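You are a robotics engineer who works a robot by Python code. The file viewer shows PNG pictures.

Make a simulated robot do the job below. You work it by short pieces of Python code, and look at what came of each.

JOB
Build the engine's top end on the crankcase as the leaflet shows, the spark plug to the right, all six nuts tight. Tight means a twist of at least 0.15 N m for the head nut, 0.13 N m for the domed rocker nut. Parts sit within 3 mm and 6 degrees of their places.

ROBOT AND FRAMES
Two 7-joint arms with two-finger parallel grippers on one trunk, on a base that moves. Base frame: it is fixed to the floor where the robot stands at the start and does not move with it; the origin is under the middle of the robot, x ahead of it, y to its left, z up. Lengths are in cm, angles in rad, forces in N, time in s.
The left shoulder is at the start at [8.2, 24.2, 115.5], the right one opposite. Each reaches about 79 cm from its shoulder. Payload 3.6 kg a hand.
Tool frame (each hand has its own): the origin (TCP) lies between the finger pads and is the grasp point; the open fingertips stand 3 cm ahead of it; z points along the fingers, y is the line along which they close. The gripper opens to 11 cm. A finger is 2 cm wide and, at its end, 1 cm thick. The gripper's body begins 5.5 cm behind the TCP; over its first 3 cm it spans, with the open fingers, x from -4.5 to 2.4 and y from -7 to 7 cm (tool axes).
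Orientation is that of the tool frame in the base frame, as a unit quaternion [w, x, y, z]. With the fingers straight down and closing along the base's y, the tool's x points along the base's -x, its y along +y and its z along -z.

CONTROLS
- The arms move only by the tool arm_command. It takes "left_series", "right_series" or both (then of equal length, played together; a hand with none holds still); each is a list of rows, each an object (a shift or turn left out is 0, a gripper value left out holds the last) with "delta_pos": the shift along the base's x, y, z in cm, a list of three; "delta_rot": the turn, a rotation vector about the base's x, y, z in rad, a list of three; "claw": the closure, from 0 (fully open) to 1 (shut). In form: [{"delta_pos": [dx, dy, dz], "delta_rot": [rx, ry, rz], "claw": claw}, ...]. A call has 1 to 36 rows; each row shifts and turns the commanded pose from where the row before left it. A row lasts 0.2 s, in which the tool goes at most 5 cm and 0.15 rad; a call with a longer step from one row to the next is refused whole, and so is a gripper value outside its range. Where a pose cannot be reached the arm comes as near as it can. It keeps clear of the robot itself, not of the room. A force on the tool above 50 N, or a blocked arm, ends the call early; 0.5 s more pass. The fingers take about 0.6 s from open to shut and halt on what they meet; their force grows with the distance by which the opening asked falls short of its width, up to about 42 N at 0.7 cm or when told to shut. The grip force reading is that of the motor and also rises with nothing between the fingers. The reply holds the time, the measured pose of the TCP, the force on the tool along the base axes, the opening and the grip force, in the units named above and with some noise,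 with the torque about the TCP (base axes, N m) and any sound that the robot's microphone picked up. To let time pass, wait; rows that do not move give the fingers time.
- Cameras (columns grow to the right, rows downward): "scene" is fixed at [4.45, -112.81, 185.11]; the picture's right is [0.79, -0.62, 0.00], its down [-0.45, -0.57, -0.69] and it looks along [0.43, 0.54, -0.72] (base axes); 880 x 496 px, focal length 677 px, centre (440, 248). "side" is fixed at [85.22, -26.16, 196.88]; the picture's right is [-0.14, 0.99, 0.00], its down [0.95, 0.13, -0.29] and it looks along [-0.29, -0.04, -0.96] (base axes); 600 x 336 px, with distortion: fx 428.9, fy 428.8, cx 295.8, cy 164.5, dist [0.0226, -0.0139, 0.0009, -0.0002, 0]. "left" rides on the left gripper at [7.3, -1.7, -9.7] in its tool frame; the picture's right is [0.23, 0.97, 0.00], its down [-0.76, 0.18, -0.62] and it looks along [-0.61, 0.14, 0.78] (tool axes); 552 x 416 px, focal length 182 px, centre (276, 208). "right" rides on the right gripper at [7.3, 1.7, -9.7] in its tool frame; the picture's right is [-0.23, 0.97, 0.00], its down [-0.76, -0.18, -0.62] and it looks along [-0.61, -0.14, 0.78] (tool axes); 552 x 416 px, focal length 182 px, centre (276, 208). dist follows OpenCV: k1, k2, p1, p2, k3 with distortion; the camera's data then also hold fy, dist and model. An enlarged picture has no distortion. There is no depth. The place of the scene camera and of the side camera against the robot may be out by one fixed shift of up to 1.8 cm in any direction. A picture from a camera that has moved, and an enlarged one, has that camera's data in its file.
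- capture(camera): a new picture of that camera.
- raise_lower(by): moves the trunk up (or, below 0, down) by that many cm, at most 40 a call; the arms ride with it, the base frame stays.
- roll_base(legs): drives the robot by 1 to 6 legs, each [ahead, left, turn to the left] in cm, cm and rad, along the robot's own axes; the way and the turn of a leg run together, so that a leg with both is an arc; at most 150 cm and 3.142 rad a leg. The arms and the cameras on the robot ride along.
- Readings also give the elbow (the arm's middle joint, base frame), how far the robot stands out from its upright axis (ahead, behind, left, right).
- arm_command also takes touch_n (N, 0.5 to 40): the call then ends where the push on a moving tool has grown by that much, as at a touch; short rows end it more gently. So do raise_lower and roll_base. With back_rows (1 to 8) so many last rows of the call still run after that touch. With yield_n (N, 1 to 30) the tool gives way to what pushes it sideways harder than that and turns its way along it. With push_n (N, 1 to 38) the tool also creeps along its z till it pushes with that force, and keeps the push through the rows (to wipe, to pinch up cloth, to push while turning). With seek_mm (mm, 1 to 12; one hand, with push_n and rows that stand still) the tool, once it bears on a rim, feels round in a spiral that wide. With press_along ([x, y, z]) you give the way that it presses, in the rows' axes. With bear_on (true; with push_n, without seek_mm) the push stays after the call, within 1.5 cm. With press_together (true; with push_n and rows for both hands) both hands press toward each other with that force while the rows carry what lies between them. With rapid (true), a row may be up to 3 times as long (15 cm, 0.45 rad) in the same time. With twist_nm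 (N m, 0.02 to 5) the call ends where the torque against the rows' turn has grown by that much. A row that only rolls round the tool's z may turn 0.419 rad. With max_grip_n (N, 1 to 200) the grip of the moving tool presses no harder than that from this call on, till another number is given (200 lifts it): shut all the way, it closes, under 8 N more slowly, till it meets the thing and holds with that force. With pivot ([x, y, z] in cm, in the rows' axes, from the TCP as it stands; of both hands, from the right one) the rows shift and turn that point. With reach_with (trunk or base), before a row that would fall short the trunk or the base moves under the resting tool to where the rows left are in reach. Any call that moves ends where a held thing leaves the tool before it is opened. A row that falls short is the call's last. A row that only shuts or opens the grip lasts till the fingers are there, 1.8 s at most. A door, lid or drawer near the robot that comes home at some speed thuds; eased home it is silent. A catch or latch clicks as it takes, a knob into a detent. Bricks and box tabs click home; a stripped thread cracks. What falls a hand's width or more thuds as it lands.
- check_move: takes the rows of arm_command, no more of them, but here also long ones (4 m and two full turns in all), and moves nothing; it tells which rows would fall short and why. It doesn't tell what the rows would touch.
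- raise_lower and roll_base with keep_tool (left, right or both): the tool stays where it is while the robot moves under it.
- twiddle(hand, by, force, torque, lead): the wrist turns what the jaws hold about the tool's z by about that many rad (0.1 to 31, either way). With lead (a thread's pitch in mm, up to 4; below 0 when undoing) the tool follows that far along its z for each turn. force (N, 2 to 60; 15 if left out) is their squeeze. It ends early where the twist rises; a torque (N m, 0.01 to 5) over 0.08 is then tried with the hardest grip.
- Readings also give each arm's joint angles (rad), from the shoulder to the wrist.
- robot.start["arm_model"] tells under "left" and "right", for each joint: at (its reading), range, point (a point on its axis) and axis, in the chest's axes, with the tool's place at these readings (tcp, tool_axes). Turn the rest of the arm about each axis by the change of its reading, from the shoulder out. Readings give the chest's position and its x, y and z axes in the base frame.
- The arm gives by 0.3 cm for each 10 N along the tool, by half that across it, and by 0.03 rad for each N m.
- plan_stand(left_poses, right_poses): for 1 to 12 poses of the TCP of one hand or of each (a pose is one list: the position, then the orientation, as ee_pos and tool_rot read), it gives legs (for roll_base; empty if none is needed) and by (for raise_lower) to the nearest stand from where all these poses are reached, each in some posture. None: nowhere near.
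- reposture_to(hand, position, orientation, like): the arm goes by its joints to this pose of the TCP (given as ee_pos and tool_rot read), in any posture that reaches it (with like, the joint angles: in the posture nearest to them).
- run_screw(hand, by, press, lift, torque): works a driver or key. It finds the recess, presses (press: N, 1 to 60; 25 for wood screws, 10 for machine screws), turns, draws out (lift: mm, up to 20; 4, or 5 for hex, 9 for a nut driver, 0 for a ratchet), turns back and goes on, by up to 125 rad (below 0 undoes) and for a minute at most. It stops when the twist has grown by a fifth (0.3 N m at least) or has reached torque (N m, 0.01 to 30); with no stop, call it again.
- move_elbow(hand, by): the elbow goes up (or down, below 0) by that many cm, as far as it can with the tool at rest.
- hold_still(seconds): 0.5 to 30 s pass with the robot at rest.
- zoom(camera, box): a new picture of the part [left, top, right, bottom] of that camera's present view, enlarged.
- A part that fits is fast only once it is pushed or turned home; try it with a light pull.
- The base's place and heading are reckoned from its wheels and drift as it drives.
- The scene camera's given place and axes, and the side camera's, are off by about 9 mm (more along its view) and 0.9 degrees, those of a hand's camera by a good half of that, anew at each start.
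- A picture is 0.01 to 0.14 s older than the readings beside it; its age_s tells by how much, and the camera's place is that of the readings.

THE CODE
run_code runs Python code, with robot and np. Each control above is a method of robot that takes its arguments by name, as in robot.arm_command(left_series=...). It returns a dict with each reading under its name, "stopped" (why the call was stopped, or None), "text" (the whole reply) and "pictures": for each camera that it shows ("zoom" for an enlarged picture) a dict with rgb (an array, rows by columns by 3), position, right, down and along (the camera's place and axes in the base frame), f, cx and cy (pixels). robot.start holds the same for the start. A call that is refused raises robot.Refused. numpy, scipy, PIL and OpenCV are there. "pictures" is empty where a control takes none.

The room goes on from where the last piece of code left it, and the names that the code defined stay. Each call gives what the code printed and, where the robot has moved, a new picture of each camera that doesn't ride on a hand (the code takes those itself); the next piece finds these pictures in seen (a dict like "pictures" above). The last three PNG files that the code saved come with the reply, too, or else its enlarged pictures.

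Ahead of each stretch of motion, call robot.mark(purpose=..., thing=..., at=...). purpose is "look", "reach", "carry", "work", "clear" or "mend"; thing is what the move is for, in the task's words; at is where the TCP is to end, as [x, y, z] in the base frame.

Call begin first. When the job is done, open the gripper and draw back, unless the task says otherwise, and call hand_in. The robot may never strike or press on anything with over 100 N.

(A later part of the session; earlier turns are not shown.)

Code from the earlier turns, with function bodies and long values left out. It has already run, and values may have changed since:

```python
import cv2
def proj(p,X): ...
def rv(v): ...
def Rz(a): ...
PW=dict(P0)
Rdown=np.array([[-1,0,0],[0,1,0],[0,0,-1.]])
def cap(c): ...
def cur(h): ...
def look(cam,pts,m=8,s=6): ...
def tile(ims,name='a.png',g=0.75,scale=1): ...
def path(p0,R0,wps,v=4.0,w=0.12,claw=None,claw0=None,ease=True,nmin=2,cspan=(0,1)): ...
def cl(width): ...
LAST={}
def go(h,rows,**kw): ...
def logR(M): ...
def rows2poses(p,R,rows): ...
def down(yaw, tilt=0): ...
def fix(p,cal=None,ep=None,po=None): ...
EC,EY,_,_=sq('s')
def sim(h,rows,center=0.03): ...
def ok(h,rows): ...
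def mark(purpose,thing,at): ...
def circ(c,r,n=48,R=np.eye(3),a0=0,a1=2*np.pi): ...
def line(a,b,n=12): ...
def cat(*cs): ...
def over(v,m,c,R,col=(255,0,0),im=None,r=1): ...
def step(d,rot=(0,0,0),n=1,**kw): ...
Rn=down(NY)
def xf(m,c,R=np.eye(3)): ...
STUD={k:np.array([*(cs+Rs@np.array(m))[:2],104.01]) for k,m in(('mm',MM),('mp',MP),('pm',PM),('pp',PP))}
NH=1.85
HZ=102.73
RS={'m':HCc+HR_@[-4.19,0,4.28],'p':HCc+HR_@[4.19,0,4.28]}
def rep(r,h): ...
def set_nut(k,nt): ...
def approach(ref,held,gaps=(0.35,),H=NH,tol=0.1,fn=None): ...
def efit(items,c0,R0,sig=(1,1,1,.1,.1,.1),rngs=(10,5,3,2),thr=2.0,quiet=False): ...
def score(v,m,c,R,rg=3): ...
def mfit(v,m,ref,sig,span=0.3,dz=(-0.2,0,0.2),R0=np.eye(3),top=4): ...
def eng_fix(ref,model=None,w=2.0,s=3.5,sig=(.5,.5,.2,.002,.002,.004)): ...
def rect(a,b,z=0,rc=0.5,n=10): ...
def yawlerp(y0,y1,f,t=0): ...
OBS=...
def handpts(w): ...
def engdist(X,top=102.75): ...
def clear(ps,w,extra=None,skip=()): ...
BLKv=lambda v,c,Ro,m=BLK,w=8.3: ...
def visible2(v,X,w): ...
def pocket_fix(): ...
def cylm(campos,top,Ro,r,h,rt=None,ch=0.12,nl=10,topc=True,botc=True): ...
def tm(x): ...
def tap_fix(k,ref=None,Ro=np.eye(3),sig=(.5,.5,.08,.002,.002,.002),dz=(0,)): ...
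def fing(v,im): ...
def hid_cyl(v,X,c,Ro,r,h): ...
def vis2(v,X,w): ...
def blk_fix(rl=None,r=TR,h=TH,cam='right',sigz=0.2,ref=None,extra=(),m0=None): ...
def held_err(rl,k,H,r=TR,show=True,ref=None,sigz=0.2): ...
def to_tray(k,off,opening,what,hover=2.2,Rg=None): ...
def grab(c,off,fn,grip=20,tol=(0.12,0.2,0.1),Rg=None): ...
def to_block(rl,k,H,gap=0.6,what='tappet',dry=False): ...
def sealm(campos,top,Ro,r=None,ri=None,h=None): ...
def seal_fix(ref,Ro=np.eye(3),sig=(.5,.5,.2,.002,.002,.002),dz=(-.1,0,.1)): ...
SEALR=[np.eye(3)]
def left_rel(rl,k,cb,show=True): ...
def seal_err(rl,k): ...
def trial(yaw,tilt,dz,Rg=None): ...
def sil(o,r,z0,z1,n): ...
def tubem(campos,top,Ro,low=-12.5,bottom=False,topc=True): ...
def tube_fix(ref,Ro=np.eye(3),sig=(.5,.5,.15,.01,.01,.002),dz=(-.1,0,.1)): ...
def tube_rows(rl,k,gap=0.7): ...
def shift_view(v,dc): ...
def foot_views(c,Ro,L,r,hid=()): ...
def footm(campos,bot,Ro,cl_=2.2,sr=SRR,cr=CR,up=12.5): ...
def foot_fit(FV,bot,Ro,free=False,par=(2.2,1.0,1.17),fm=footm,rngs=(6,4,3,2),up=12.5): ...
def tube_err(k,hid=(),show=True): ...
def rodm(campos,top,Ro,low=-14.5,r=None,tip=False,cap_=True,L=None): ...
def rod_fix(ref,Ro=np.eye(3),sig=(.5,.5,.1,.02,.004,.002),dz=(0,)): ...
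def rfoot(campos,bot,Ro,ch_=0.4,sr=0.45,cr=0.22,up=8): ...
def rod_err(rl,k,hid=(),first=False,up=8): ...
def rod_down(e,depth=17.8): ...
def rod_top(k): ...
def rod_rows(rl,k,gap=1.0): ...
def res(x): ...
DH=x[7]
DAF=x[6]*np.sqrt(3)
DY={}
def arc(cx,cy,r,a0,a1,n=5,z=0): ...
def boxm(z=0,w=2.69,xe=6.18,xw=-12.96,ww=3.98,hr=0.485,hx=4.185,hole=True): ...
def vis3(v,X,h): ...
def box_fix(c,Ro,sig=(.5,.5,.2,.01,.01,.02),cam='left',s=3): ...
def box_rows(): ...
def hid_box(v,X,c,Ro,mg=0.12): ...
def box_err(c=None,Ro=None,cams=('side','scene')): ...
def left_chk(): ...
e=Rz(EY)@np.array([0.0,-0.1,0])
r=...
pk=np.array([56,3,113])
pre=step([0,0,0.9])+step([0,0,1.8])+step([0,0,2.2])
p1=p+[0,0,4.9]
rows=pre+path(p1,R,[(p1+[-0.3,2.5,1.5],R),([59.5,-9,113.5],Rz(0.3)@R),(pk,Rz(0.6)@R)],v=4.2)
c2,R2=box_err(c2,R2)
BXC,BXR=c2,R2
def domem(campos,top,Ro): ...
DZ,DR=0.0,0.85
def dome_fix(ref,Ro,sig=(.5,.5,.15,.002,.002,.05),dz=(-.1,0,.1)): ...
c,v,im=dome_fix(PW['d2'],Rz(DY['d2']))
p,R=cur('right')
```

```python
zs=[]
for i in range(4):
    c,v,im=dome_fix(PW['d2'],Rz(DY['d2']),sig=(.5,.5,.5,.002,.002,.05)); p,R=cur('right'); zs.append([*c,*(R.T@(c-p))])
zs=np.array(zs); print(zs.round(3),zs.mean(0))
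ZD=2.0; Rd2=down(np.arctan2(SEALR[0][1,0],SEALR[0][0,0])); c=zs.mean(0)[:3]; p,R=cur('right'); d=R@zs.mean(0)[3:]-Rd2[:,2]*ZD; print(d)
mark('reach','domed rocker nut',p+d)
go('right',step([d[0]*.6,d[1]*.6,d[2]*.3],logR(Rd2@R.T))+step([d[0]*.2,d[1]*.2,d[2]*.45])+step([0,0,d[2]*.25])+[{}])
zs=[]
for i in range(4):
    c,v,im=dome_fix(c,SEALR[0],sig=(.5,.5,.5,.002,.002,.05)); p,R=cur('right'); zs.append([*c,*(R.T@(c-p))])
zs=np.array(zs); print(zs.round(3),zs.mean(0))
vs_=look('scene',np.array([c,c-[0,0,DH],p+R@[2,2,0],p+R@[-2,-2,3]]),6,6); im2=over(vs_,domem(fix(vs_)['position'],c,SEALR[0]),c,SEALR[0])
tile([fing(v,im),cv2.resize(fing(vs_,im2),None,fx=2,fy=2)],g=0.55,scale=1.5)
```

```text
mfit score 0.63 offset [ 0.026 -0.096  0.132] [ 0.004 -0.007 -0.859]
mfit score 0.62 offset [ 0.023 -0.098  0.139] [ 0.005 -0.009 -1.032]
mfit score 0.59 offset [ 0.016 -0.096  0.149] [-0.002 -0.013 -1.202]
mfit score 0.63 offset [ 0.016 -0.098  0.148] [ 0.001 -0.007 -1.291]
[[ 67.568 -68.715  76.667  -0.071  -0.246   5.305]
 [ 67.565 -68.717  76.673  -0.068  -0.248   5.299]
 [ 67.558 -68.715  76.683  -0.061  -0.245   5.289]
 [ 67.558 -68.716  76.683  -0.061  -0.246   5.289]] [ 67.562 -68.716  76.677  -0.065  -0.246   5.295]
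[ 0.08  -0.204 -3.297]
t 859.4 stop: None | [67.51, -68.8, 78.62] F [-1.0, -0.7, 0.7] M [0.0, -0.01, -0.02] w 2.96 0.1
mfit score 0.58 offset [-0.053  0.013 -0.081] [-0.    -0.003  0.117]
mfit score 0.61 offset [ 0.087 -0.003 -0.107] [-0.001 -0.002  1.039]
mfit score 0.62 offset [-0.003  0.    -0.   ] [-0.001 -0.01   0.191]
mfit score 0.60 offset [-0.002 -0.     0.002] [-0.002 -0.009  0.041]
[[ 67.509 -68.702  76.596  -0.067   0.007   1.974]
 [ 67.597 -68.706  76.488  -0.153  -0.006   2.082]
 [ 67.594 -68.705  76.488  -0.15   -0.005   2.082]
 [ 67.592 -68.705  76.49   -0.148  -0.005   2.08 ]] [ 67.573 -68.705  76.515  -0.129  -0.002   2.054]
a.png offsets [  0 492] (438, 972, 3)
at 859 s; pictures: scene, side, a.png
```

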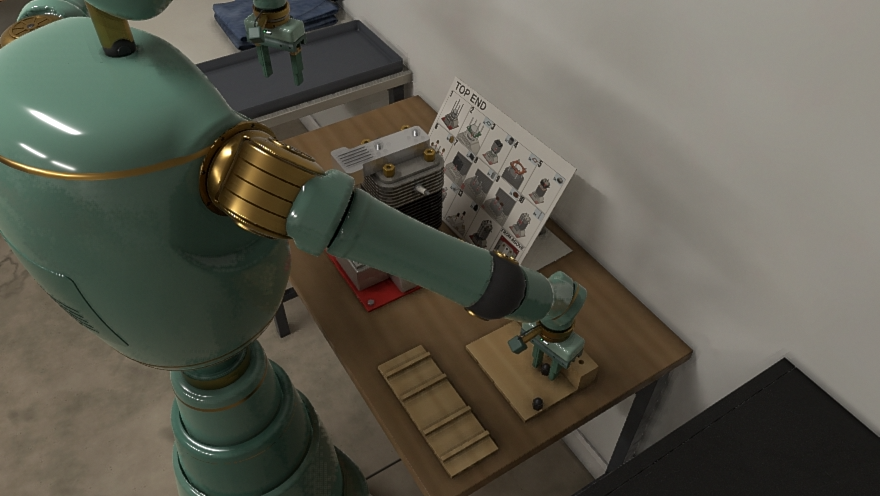

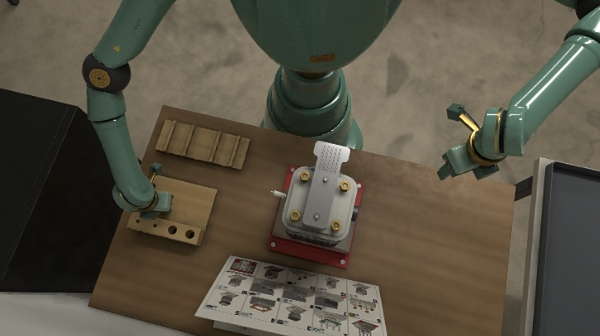

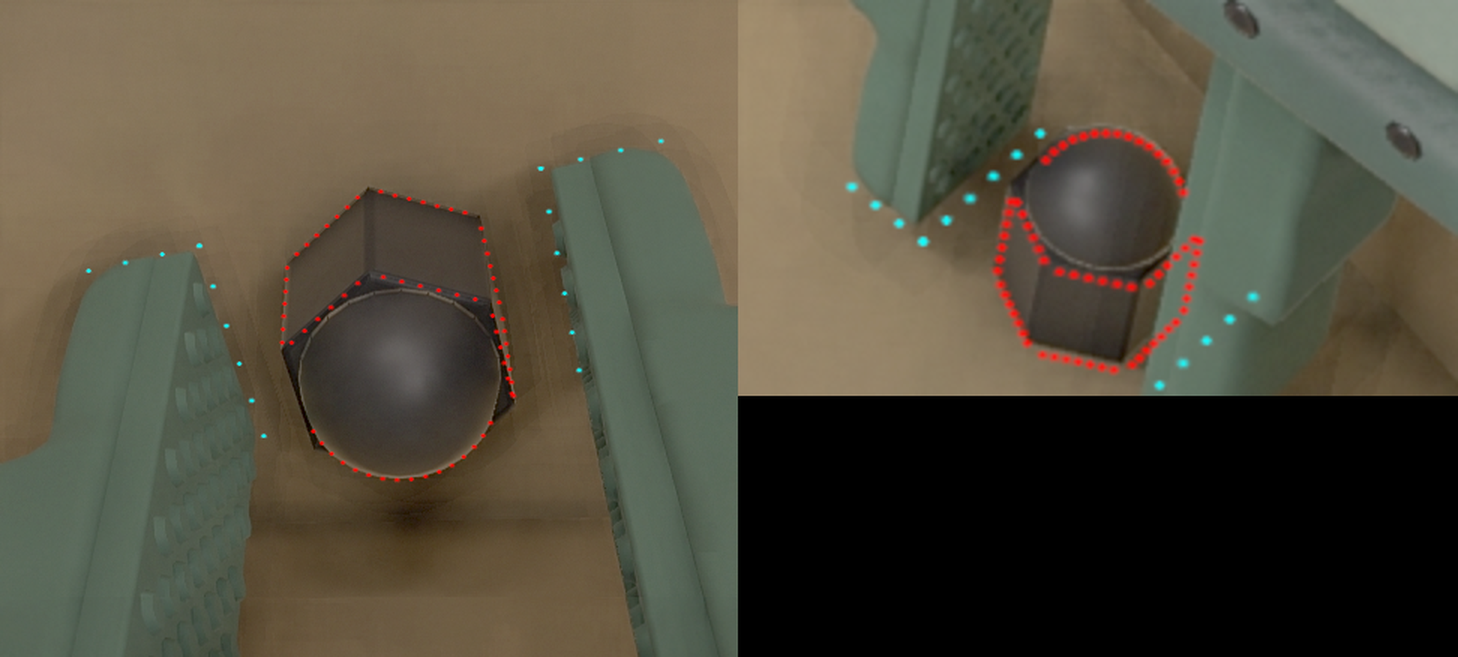

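```python
go('right',step(R@[-0.12,0,0.03])+[{},{}])
def dome_in_tool(c,Ro,n=2):
    for i in range(n): c,v,im=dome_fix(c,Ro,sig=(.5,.5,.4,.002,.002,.05)); Ro=SEALR[0]
    p,R=cur('right'); print('nut in tool',R.T@(c-p),'yaw',np.degrees(logR(Ro@Rdown@R.T))[2]); return c,v,im,R.T@(c-p)
p,R=cur('right'); c,v,im,nt=dome_in_tool(p+R@[-0.02,0,2.03],SEALR[0])
if abs(nt[0])<0.09:
    go('right',[{'claw':1.0}],max_grip_n=20); p,R=cur('right'); c,v,im,nt=dome_in_tool(p+R@(nt*[1,0,1]),SEALR[0])
tile([fing(v,im)],g=0.55,scale=1.5)
```

```text
t 860.1 stop: None | [67.67, -68.8, 78.82] F [0.2, -0.5, 1.2] M [0.01, -0.01, 0.01] w 2.96 0.0
mfit score 0.58 offset [-0.06  -0.007 -0.078] [-0.006 -0.006 -0.519]
mfit score 0.63 offset [ 0.01  -0.003 -0.015] [-0.001 -0.004 -0.138]
nut in tool [ 0.031 -0.004  2.123] yaw 0.5391295686992171
t 861.7 stop: None | [67.71, -68.78, 78.81] F [-0.7, -0.4, 0.6] M [0.02, -0.02, 0.03] w 1.75 16.8
mfit score 0.64 offset [-0.039  0.004  0.013] [-0.    -0.005 -0.1  ]
mfit score 0.68 offset [ 0.003 -0.003 -0.007] [ 0.002 -0.008 -0.004]
nut in tool [0.067 0.005 2.116] yaw 0.4338450625428311
a.png offsets [0] (438, 492, 3)
at 862 s; pictures: scene, side, a.png
```

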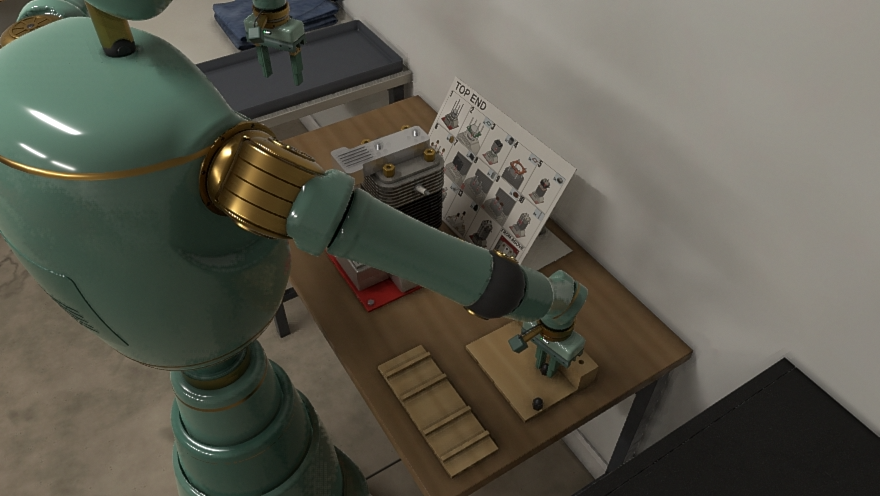

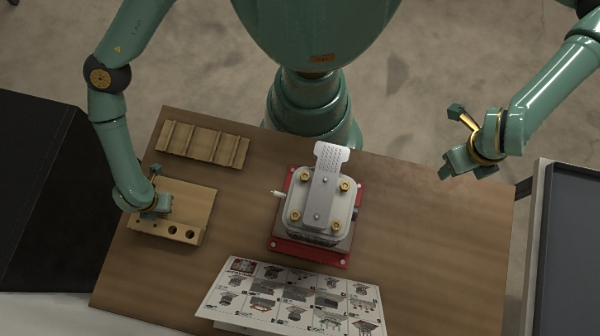

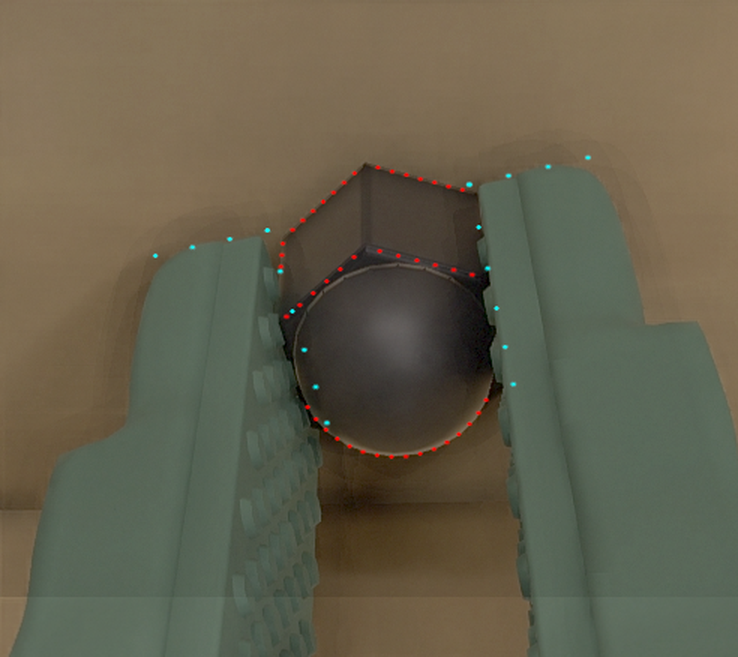

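```python
DDONE=[]
def rock_model(ref,k):
    ms=[xf(boxm(hole=False),BXC-ref,BXR)]+[circ(np.array([*STUD[j][:2],HZ+NH])-ref,0.53,24) for j in STUD]
    ms+=[xf(arc(5.28,s*1.79,0.9,min(0,s*np.pi/2)+.15,max(0,s*np.pi/2)+.1,5),BXC-ref,BXR) for s in(1,-1)]
    for j,sx in(('m',-4.185),('p',4.185)):
        if j not in DDONE: ms+=[circ(RS[j]-ref,0.29,20),xf(circ([sx,0,0],0.485,24),BXC-ref,BXR)]
    return cat(*ms)
def rock_fix(k,held=True):
    ref=RS[k]; m=rock_model(ref,k); p,R=cur('right'); X=m[0]+ref; near=np.linalg.norm(m[0],axis=1)<11
    v0=cap('right'); uv=proj(fix(v0),X); kk=near&(uv[:,0]>40)&(uv[:,0]<510)&(uv[:,1]>8)&(uv[:,1]<260)
    v=look('right',np.vstack([X[kk],p+1*R[:,2],p+3*R[:,2]]),12,4)
    kk&=vis3(v,X,'right')&~hid_box(v,X,BXC,BXR,-0.05)
    if held: kk&=~hid_cyl(v,X,p+R@(nt-[0,0,0.8]),np.eye(3),1.0,DH+0.8)
    for j in RS: kk&=~(hid_cyl(v,X,RS[j]-[0,0,0.08],np.eye(3),0.33,1.0)&(X[:,2]<106.5))
    m=(m[0][kk],m[1][kk]); c,Ro=mfit(v,m,ref,(.5,.5,.2,.002,.002,.004),dz=(-.15,0,.15)); im=over(v,m,c,Ro)
    p,R=cur('right'); cn=p+R@nt; Rr=R@Rdown
    if held: im=over(v,domem(fix(v)['position'],cn,Rr),cn,Rr,(0,255,255),im)
    return c,v,im
def carry_dome(k,gap=0.9):
    p,R=cur('right'); pT=RS[k]+[0,0,DH+gap]-Rn@nt; zc=pT[2]+1.8
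    rows=path(p,R,[(p+[0,0,3.5],R),(p+[-1.5,1.5,8],R),([min(p[0],65),-55,101],rv(logR(Rn@R.T)*.7)@R),([(pT[0]+64)/2,-39,zc-0.3],Rn),(pT+[0,-4,1.8],Rn),(pT+[0,-0.6,1.0],Rn),(pT,Rn)],v=4.2)
    assert ok('right',rows); sim('right',rows); ps=rows2poses(p,R,rows); assert clear(ps,1.8,extra=np.array([[0,0,3.7]]),skip=('d1','d2','rsm','rsp'))>1.0
    print([np.round(a,1).tolist() for a,b in ps[-8:]])
    mark('carry','domed rocker nut',pT-[0,0,gap+0.5]); go('right',rows)
carry_dome('p')
sK,v,im=rock_fix('p'); p,R=cur('right'); e=sK-(p+R@(nt+[0,0,DH])); print('stud - nut bottom (tool)',R.T@e); tile([im],g=0.7,scale=1.3)
```

```text
model: err 0.00 margin 0.62 [ 1.5   0.25 -1.51  1.26  2.07 -1.91  0.93]
clearances {'engine': (5.1, 17)}
[[65.6, -46.7, 109.2], [66.0, -43.5, 111.6], [66.5, -39.9, 113.0], [67.4, -36.0, 113.2], [68.7, -32.3, 113.4], [69.2, -28.4, 113.4], [69.2, -25.8, 112.7], [69.2, -25.1, 111.6]]
t 865.8 stop: None | [69.28, -24.97, 111.27] F [-0.2, 0.3, -0.2] M [0.0, 0.01, -0.05] w 1.75 16.9
mfit score 0.61 offset [0.232 0.    0.001] [-0.023 -0.001 -0.029]
stud - nut bottom (tool) [-0.056 -0.105  0.655]
a.png offsets [0] (820, 820, 3)
at 866 s; pictures: scene, side, a.png
```

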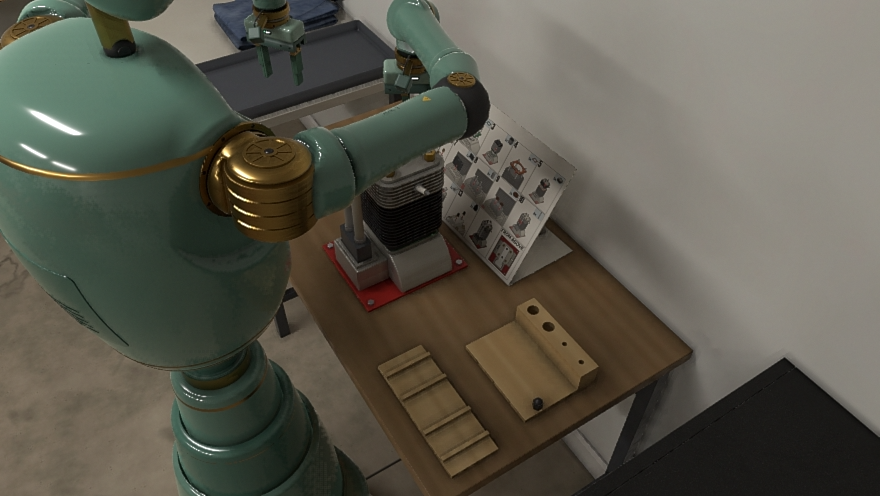

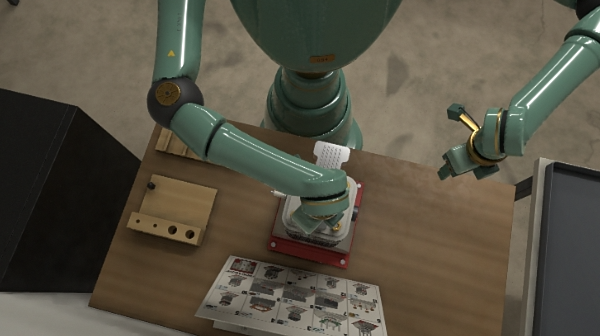

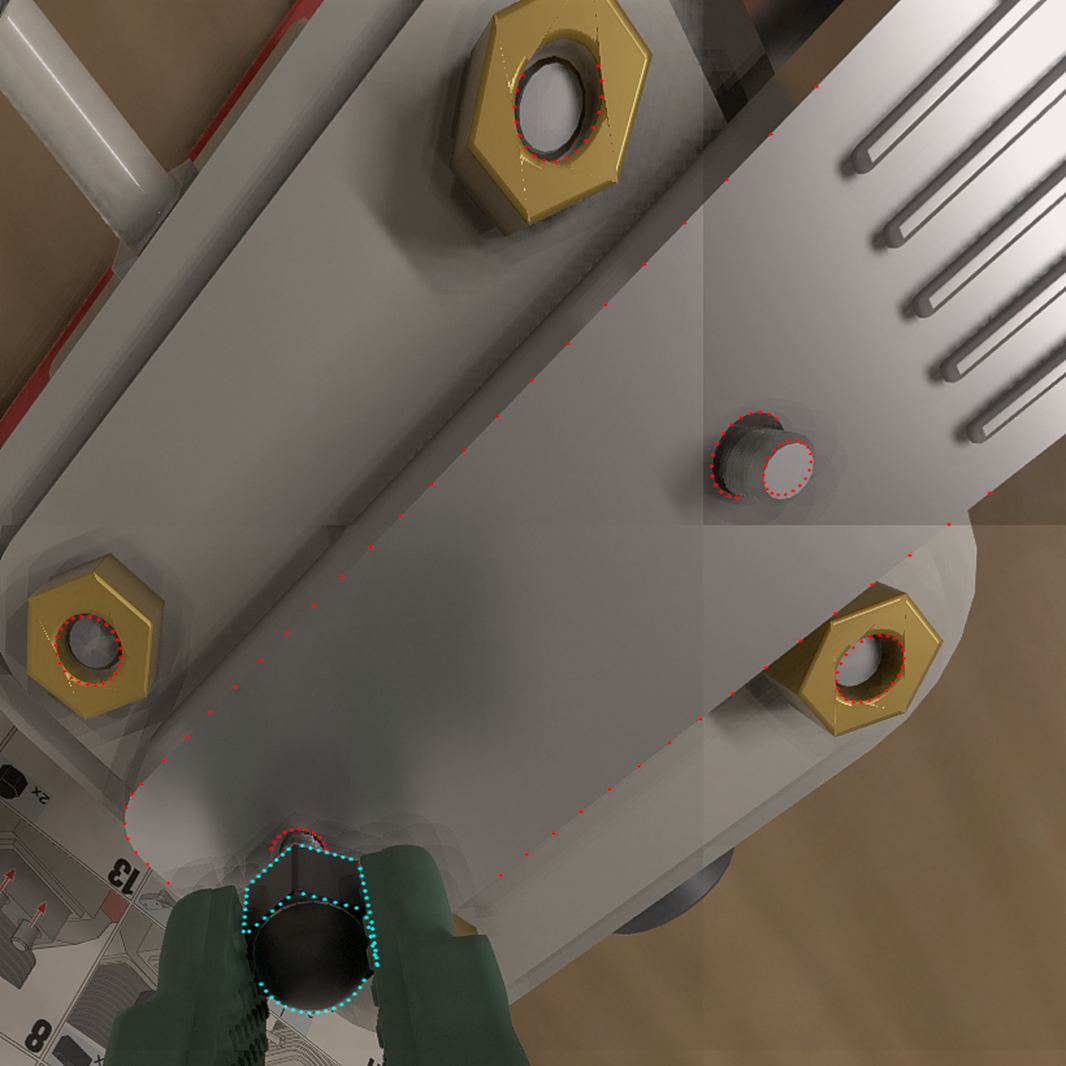

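```python
def dome_err(k):
    sK,v,im=rock_fix(k); p,R=cur('right'); e=sK-(p+R@(nt+[0,0,DH])); print('stud - nut bottom (tool)',R.T@e); return e,im
def set_dome(k,e):
    go('right',step([e[0]*.75,e[1]*.75,e[2]+0.22])+[{},{}]); e,im=dome_err(k)
    if np.hypot(e[0],e[1])>0.1:
        go('right',step([e[0]*.75,e[1]*.75,min(0,e[2]+0.12)])+[{},{}]); e,im=dome_err(k)
    if np.hypot(e[0],e[1])>0.12: tile([im],g=0.7); return e
    go('right',step([e[0]*.6,e[1]*.6,-0.1])+step([0,0,-1.1],n=8),touch_n=4); e,im2=dome_err(k); tile([im,im2],g=0.7); return e
e=set_dome('p',e)
```

```text
t 866.6 stop: None | [69.38, -24.95, 110.98] F [-0.2, 0.3, 0.8] M [-0.02, -0.03, 0.0] w 1.75 16.8
mfit score 0.58 offset [ 0.123  0.187 -0.01 ] [-0.017  0.003 -0.024]
stud - nut bottom (tool) [ 0.034 -0.071  0.252]
t 868.6 stop: stopped in row 8 (right hand): the force on the tool changed by as much as was asked; the commanded pose now lies on the row's line, as far along as the tool got | [69.5, -25.11, 110.23] F [2.0, 1.5, 0.2] M [0.07, -0.07, 0.01] w 1.75 17.2
mfit score 0.56 offset [ 0.13   0.117 -0.107] [-0.018  0.013 -0.195]
stud - nut bottom (tool) [-0.03   0.024 -0.455]
a.png offsets [  0 844] (848, 1720, 3)
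at 869 s; pictures: scene, side, a.png
```

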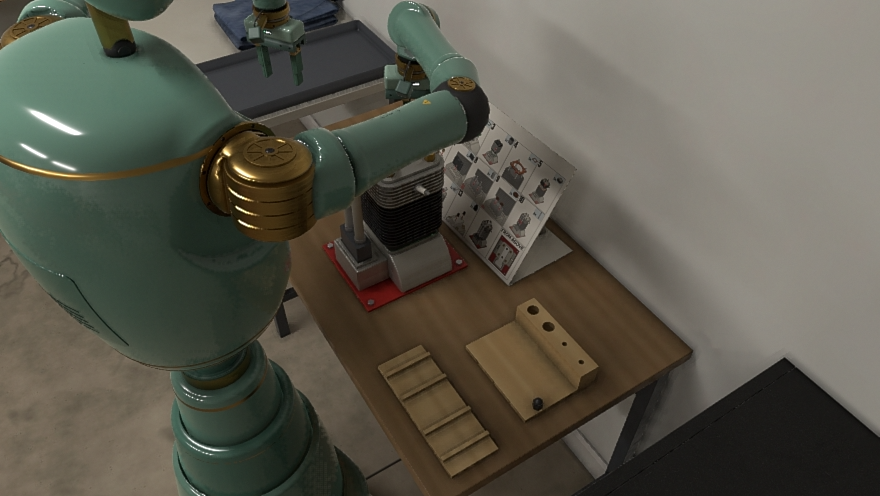

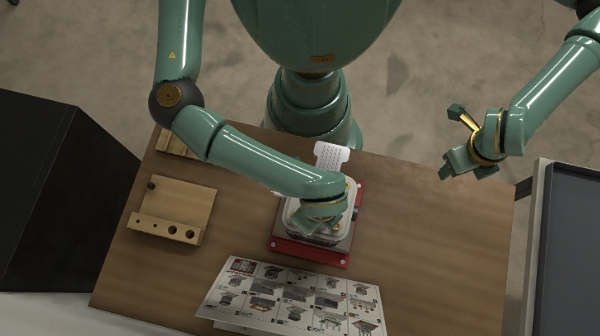

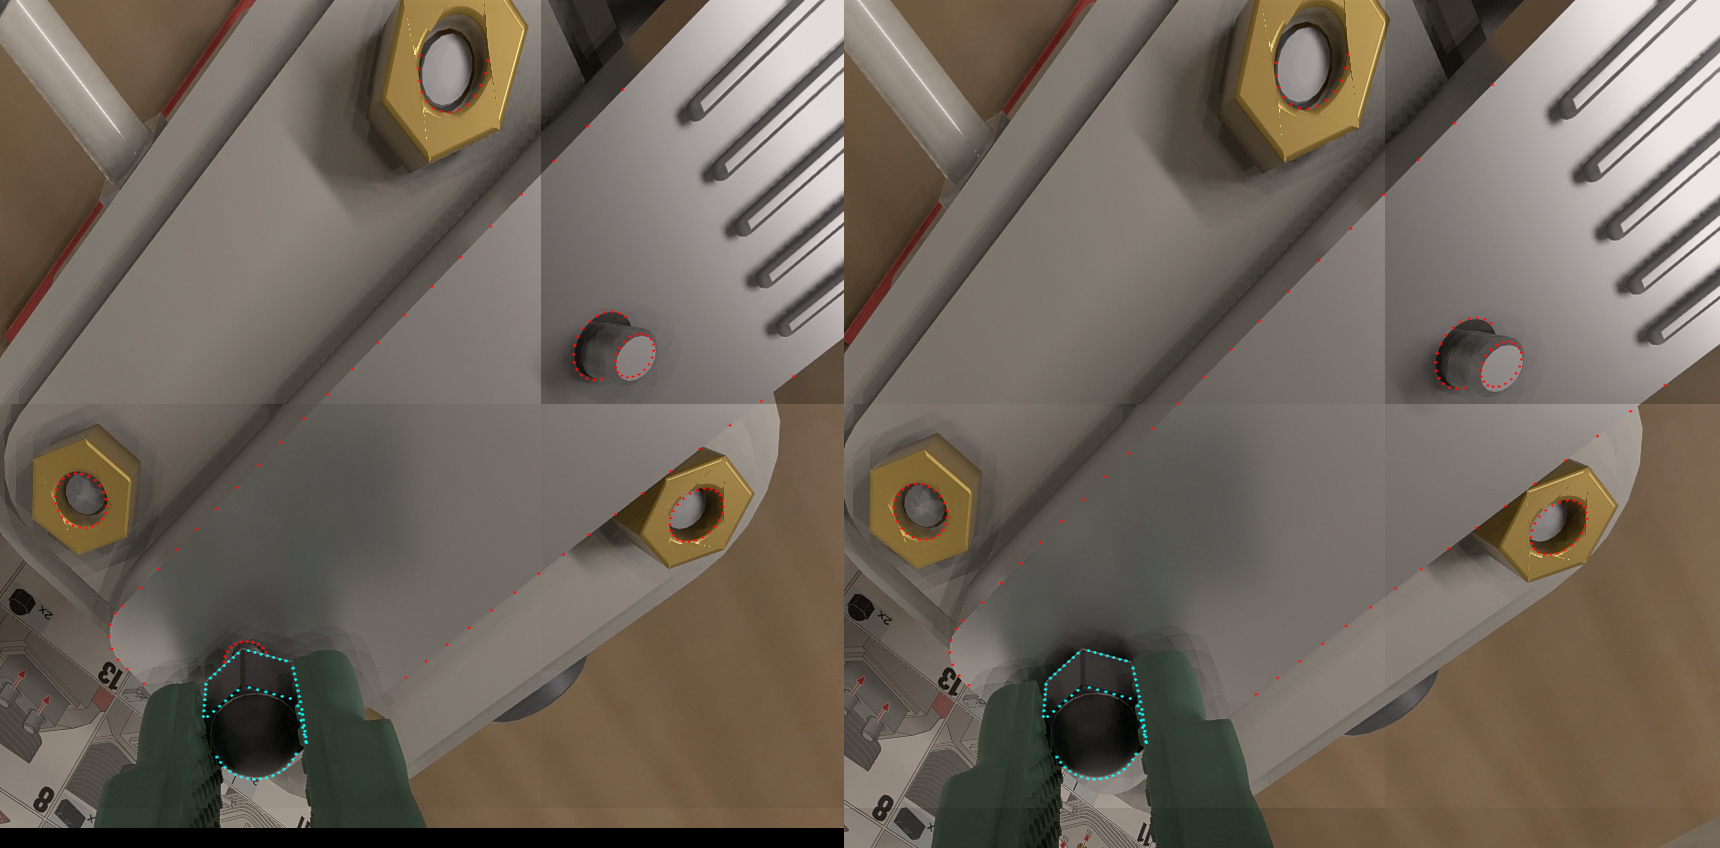

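```python
r=go('right',[{'delta_pos':[0.03,0.02,-0.03]}]+step([0,0,-0.35],n=5),touch_n=5); e,im=dome_err('p')
```

```text
t 870.1 stop: stopped in row 5 (right hand): the force on the tool changed by as much as was asked; the commanded pose now lies on the row's line, as far along as the tool got | [69.5, -25.11, 110.23] F [-0.8, -0.7, 1.1] M [-0.01, -0.02, -0.04] w 1.75 17.0
mfit score 0.54 offset [ 0.129  0.113 -0.103] [-0.03   0.004 -0.208]
stud - nut bottom (tool) [-0.028  0.026 -0.457]
at 870 s; pictures: scene, side, 2679_zoom.png, 2680_zoom.png, 2681_zoom.png
```

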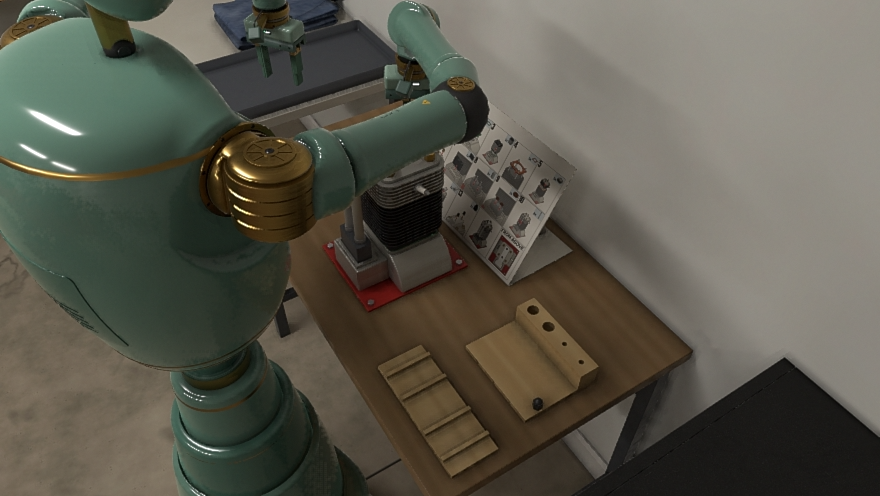

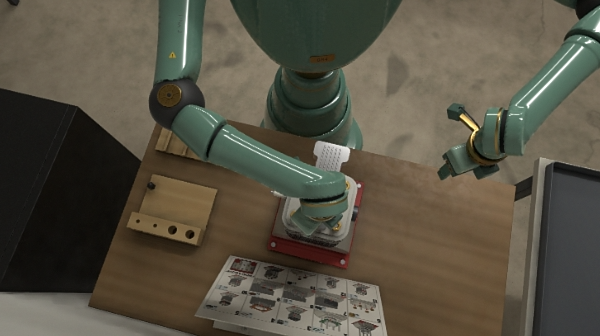

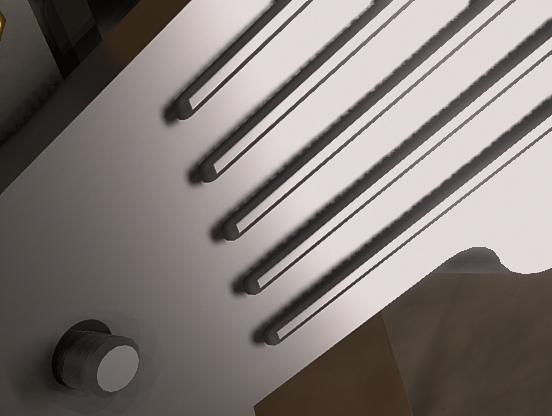

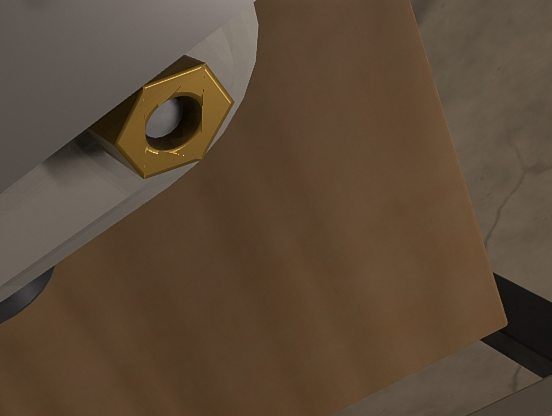

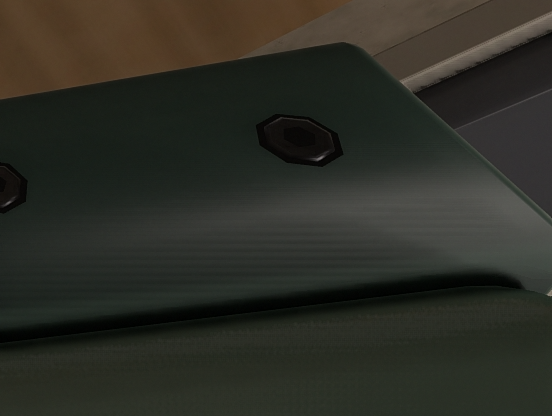

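```python
p,R=cur('right'); mark('work','domed rocker nut',p-[0,0,0.6])
r=robot.twiddle(hand='right',by=31,force=15,torque=0.2,lead=1.25); rep(r,'right')
def dome_state(k):
    sK,v,im=rock_fix(k,held=False); p,R=cur('right'); best=None
    v2=look('right',np.array([sK,sK+[0,0,2],sK-[0,0,1.1],p+R@[1,1.8,3],p+R@[1,-1.8,3],p+R@[-1,0,1.5]]),18,6)
    for a in np.arange(0,60,10):
        Ro=Rz(np.radians(a))
        for h in(0.45,0.6,0.75,0.9,1.05):
            c0=sK+[0,0,h]; m=domem(fix(v2)['position'],c0,Ro); kk=vis2(v2,c0+m[0]@Ro.T,LAST['right_gripper_width']+0.1); m=(m[0][kk],m[1][kk])
            c,Ro2=efit([(v2,m)],c0,Ro,sig=(.02,.02,.2,.001,.001,.1),rngs=(6,4,3,2),quiet=True); s_=score(v2,m,c,Ro2)
            if best is None or s_>best[0]: best=(s_,c,Ro2,m)
    s_,c,Ro,m=best; print('score %.2f'%s_,'nut - stud top',c-sK,'gap to box %.2f'%(c[2]-DH-(sK[2]-(RS[k][2]-BXC[2]))),'yaw',np.degrees(np.arctan2(Ro[1,0],Ro[0,0]))%60,'in tool',R.T@(c-p))
    tile([v2,fing(v2,over(v2,m,c,Ro))],g=0.55,scale=1.5)
dome_state('p')
```

```text
t 935.8 stop: None | [69.36, -25.1, 109.58] F [0.6, 0.3, -0.6] M [-0.02, -0.02, -0.03] w 2.84 0.0
   > fingers rolled: 21.118
   > strokes: 8
mfit score 0.49 offset [0.08  0.075 0.016] [0.02  0.001 0.026]
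score 0.52 nut - stud top [0.027 0.004 0.503] gap to box 0.04 yaw 44.54137309628111 in tool [-0.048 -0.035  2.152]
a.png offsets [  0 492] (438, 984, 3)
at 936 s; pictures: scene, side, a.png
```

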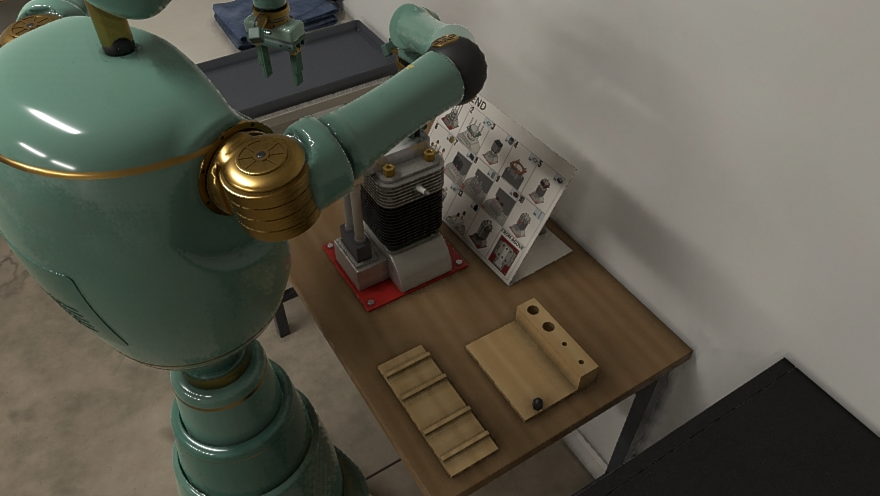

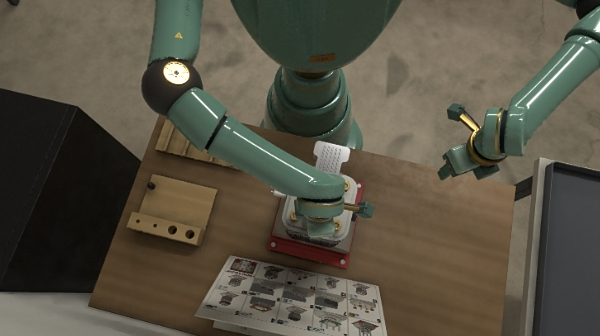

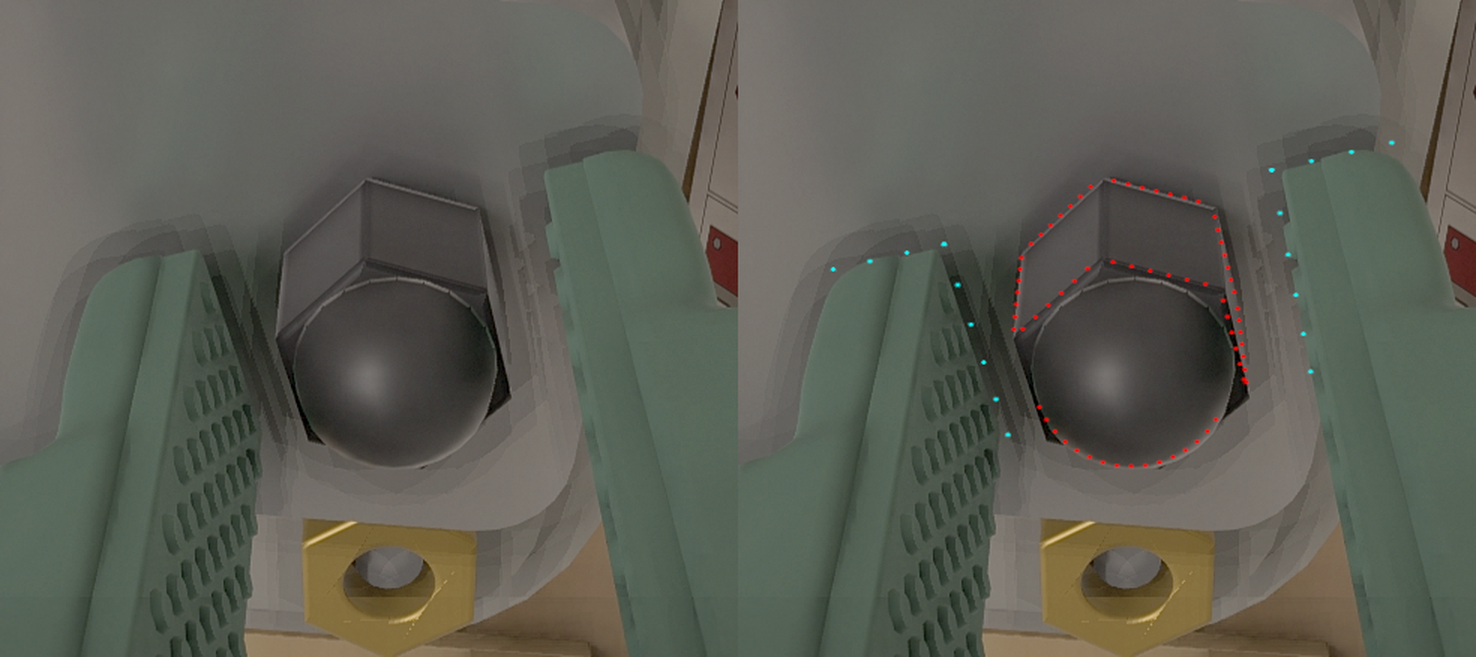

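```python
r=robot.twiddle(hand='right',by=12,force=15,torque=0.2,lead=1.25); rep(r,'right'); print(r['right_joint angles']); dome_state('p')
```

```text
t 973.0 stop: the twist at the wrist rose to the torque asked for | [69.31, -25.14, 109.58] F [0.1, 0.8, 0.0] M [0.01, -0.01, 0.0] w 2.88 0.0
   > fingers rolled: 4.084
   > strokes: 5
[1.426, 0.25, -1.449, 1.255, 2.0, -1.918, 0.302]
mfit score 0.45 offset [ 0.091  0.149 -0.101] [-0.05  0.01 -0.05]
score 0.61 nut - stud top [ 0.018 -0.009  0.449] gap to box -0.01 yaw 34.87609840205984 in tool [-0.021 -0.016  2.246]
a.png offsets [  0 492] (438, 984, 3)
at 973 s; pictures: scene, side, a.png
```

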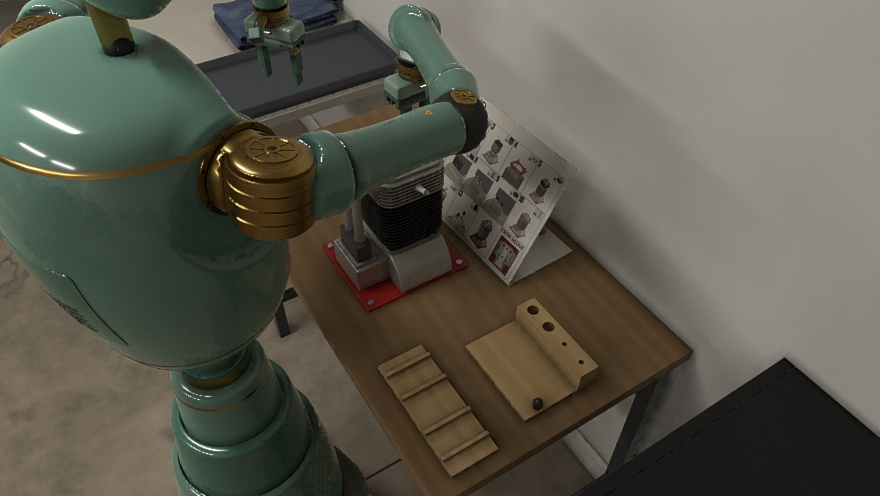

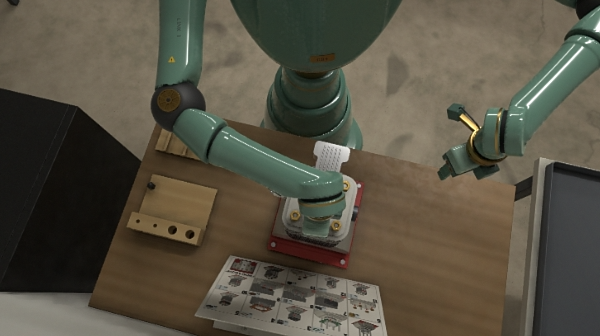

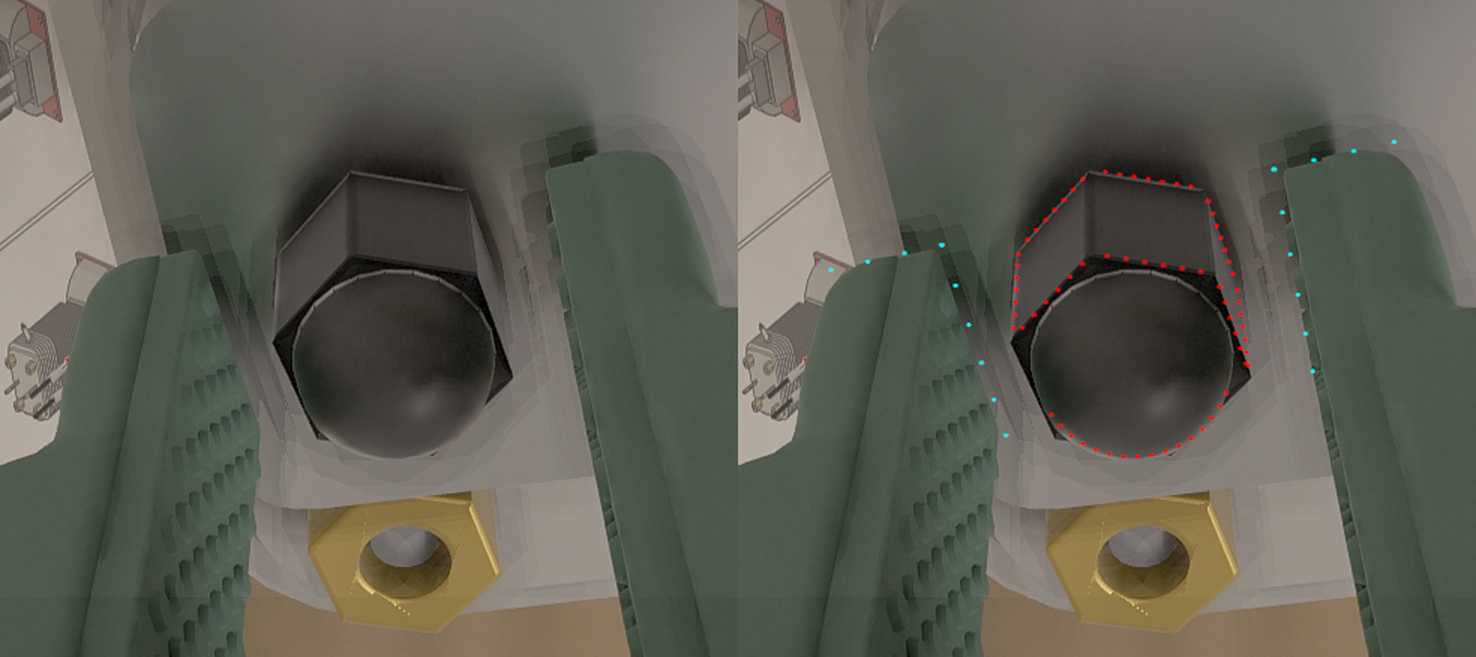

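```python
DDONE.append('p'); OBS['domep']=(RS['p']+[0,0,0.45],RS['p']-[0,0,1],0.9)
p,R=cur('right'); print('yaw rel EY',np.degrees(np.arctan2(-R[1,0],-R[0,0])-EY)); Rd1=down(DY['d1']); ZD=2.02; pn=PW['d1']-Rd1[:,2]*ZD
mark('clear','domed rocker nut',p+[0,0,3])
pre=step([0,0,0.8])+step([0,0,1.5]); p1=p+[0,0,2.3]; w=logR(Rd1@R.T)
rows=pre+path(p1,R,[(p1+[-0.2,-2,1.0],rv(w*.05)@R),([66.5,-40,111],rv(w*.5)@R),([62.5,-60,95],Rd1),(pn+[0.2,1,6.5],Rd1),(pn+[0,0,3.2],Rd1)],v=4.2,claw=cl(3.0))
assert ok('right',rows); sim('right',rows); assert clear(rows2poses(p,R,rows)[2:],3.0,skip=('d1','d2'))>0.5
mark('reach','domed rocker nut',pn); go('right',rows,max_grip_n=200)
c,v,im,nt=dome_in_tool(PW['d1'],Rz(DY['d1'])); tile([fing(v,im)],g=0.55,scale=1.5)
```

```text
yaw rel EY 95.46406214065276
model: err 0.00 margin 0.61 [ 0.7   1.15 -1.49  1.28  1.62 -0.86 -0.29]
clearances {'rsp': (2.7, 0), 'domep': (1.9, 0)}
t 977.2 stop: None | [60.96, -73.26, 81.86] F [0.6, 0.3, -0.6] M [0.0, 0.02, 0.02] w 2.99 0.0
mfit score 0.61 offset [ 0.171 -0.038  0.038] [-0.001 -0.003 -0.453]
mfit score 0.54 offset [ 0.036  0.023 -0.107] [-0.006 -0.001 -0.237]
nut in tool [-0.082 -0.133  5.57 ] yaw -0.6345848672987103
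a.png offsets [0] (462, 492, 3)
at 977 s; pictures: scene, side, a.png
```

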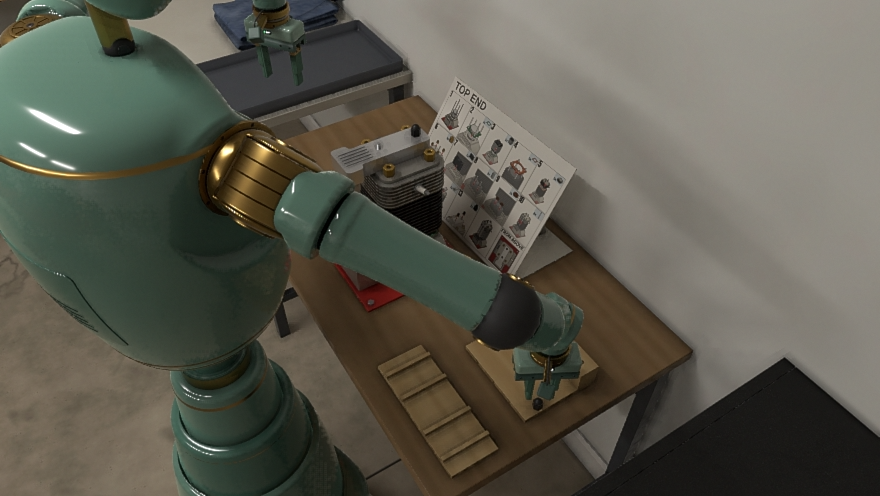

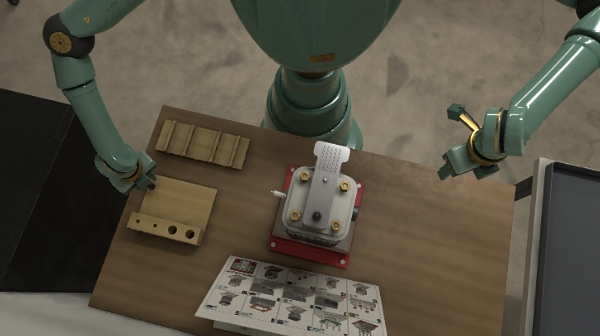

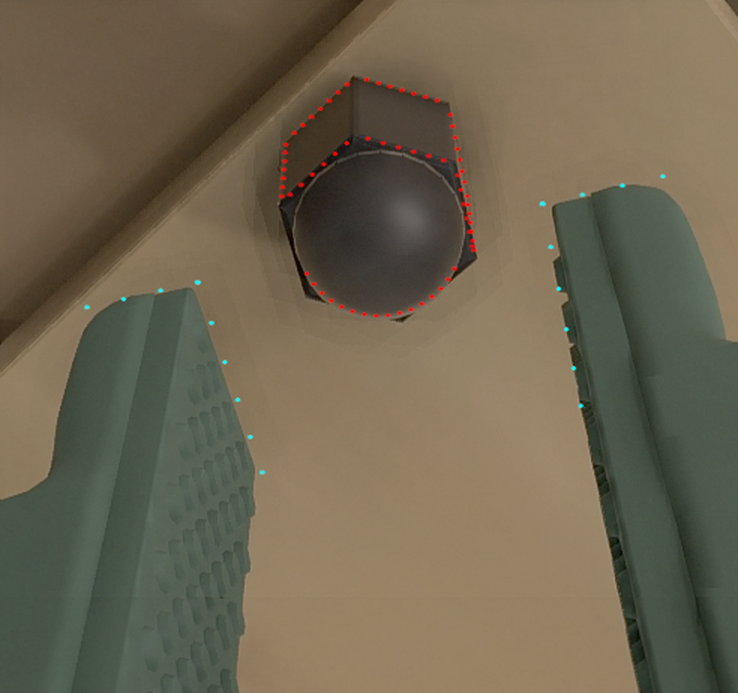

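```python
p,R=cur('right'); d=R@np.array([-0.03,-0.12,5.45-ZD])
go('right',step([d[0]*.6,d[1]*.6,d[2]*.3],logR(Rd1@R.T))+step([d[0]*.2,d[1]*.2,d[2]*.45])+step([0,0,d[2]*.25])+[{}])
p,R=cur('right'); c,v,im,nt=dome_in_tool(p+R@[0,0,ZD],Rz(DY['d1']),n=3); print('top z',c[2])
if abs(nt[0])>0.09 or abs(nt[1])>0.15 or abs(nt[2]-ZD)>0.17:
    go('right',step(R@(nt-[0,0,ZD])*0.8)+[{},{}]); p,R=cur('right'); c,v,im,nt=dome_in_tool(p+R@[0,0,ZD],SEALR[0],n=3); print('top z',c[2])
if abs(nt[0])<0.1 and abs(nt[2]-ZD)<0.2:
    go('right',[{'claw':1.0}],max_grip_n=20); p,R=cur('right'); c,v,im,nt=dome_in_tool(p+R@(nt*[1,0,1]),SEALR[0])
tile([fing(v,im)],g=0.55,scale=1.5)
```

```text
t 978.2 stop: None | [60.93, -73.26, 78.55] F [0.4, 0.3, 0.0] M [0.0, -0.01, 0.02] w 2.99 0.1
mfit score 0.55 offset [ 0.089  0.    -0.074] [0.005 0.003 0.428]
mfit score 0.49 offset [ 0.001  0.001 -0.   ] [-0.003  0.004  0.024]
mfit score 0.53 offset [ 0.009  0.006 -0.019] [-0.002 -0.001  0.286]
nut in tool [-0.064 -0.076  2.114] yaw 0.657770297099474
top z 76.40777628730244
t 979.5 stop: None | [60.95, -73.25, 78.6] F [-0.3, -1.0, 0.1] M [-0.01, 0.01, -0.01] w 1.76 20.7
mfit score 0.65 offset [ 0.006 -0.03  -0.067] [ 0.002  0.006 -0.604]
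mfit score 0.68 offset [ 0.002  0.001 -0.005] [ 0.004  0.008 -0.048]
nut in tool [-0.045 -0.023  2.186] yaw 0.1738276359308201
a.png offsets [0] (438, 492, 3)
at 980 s; pictures: scene, side, a.png
```

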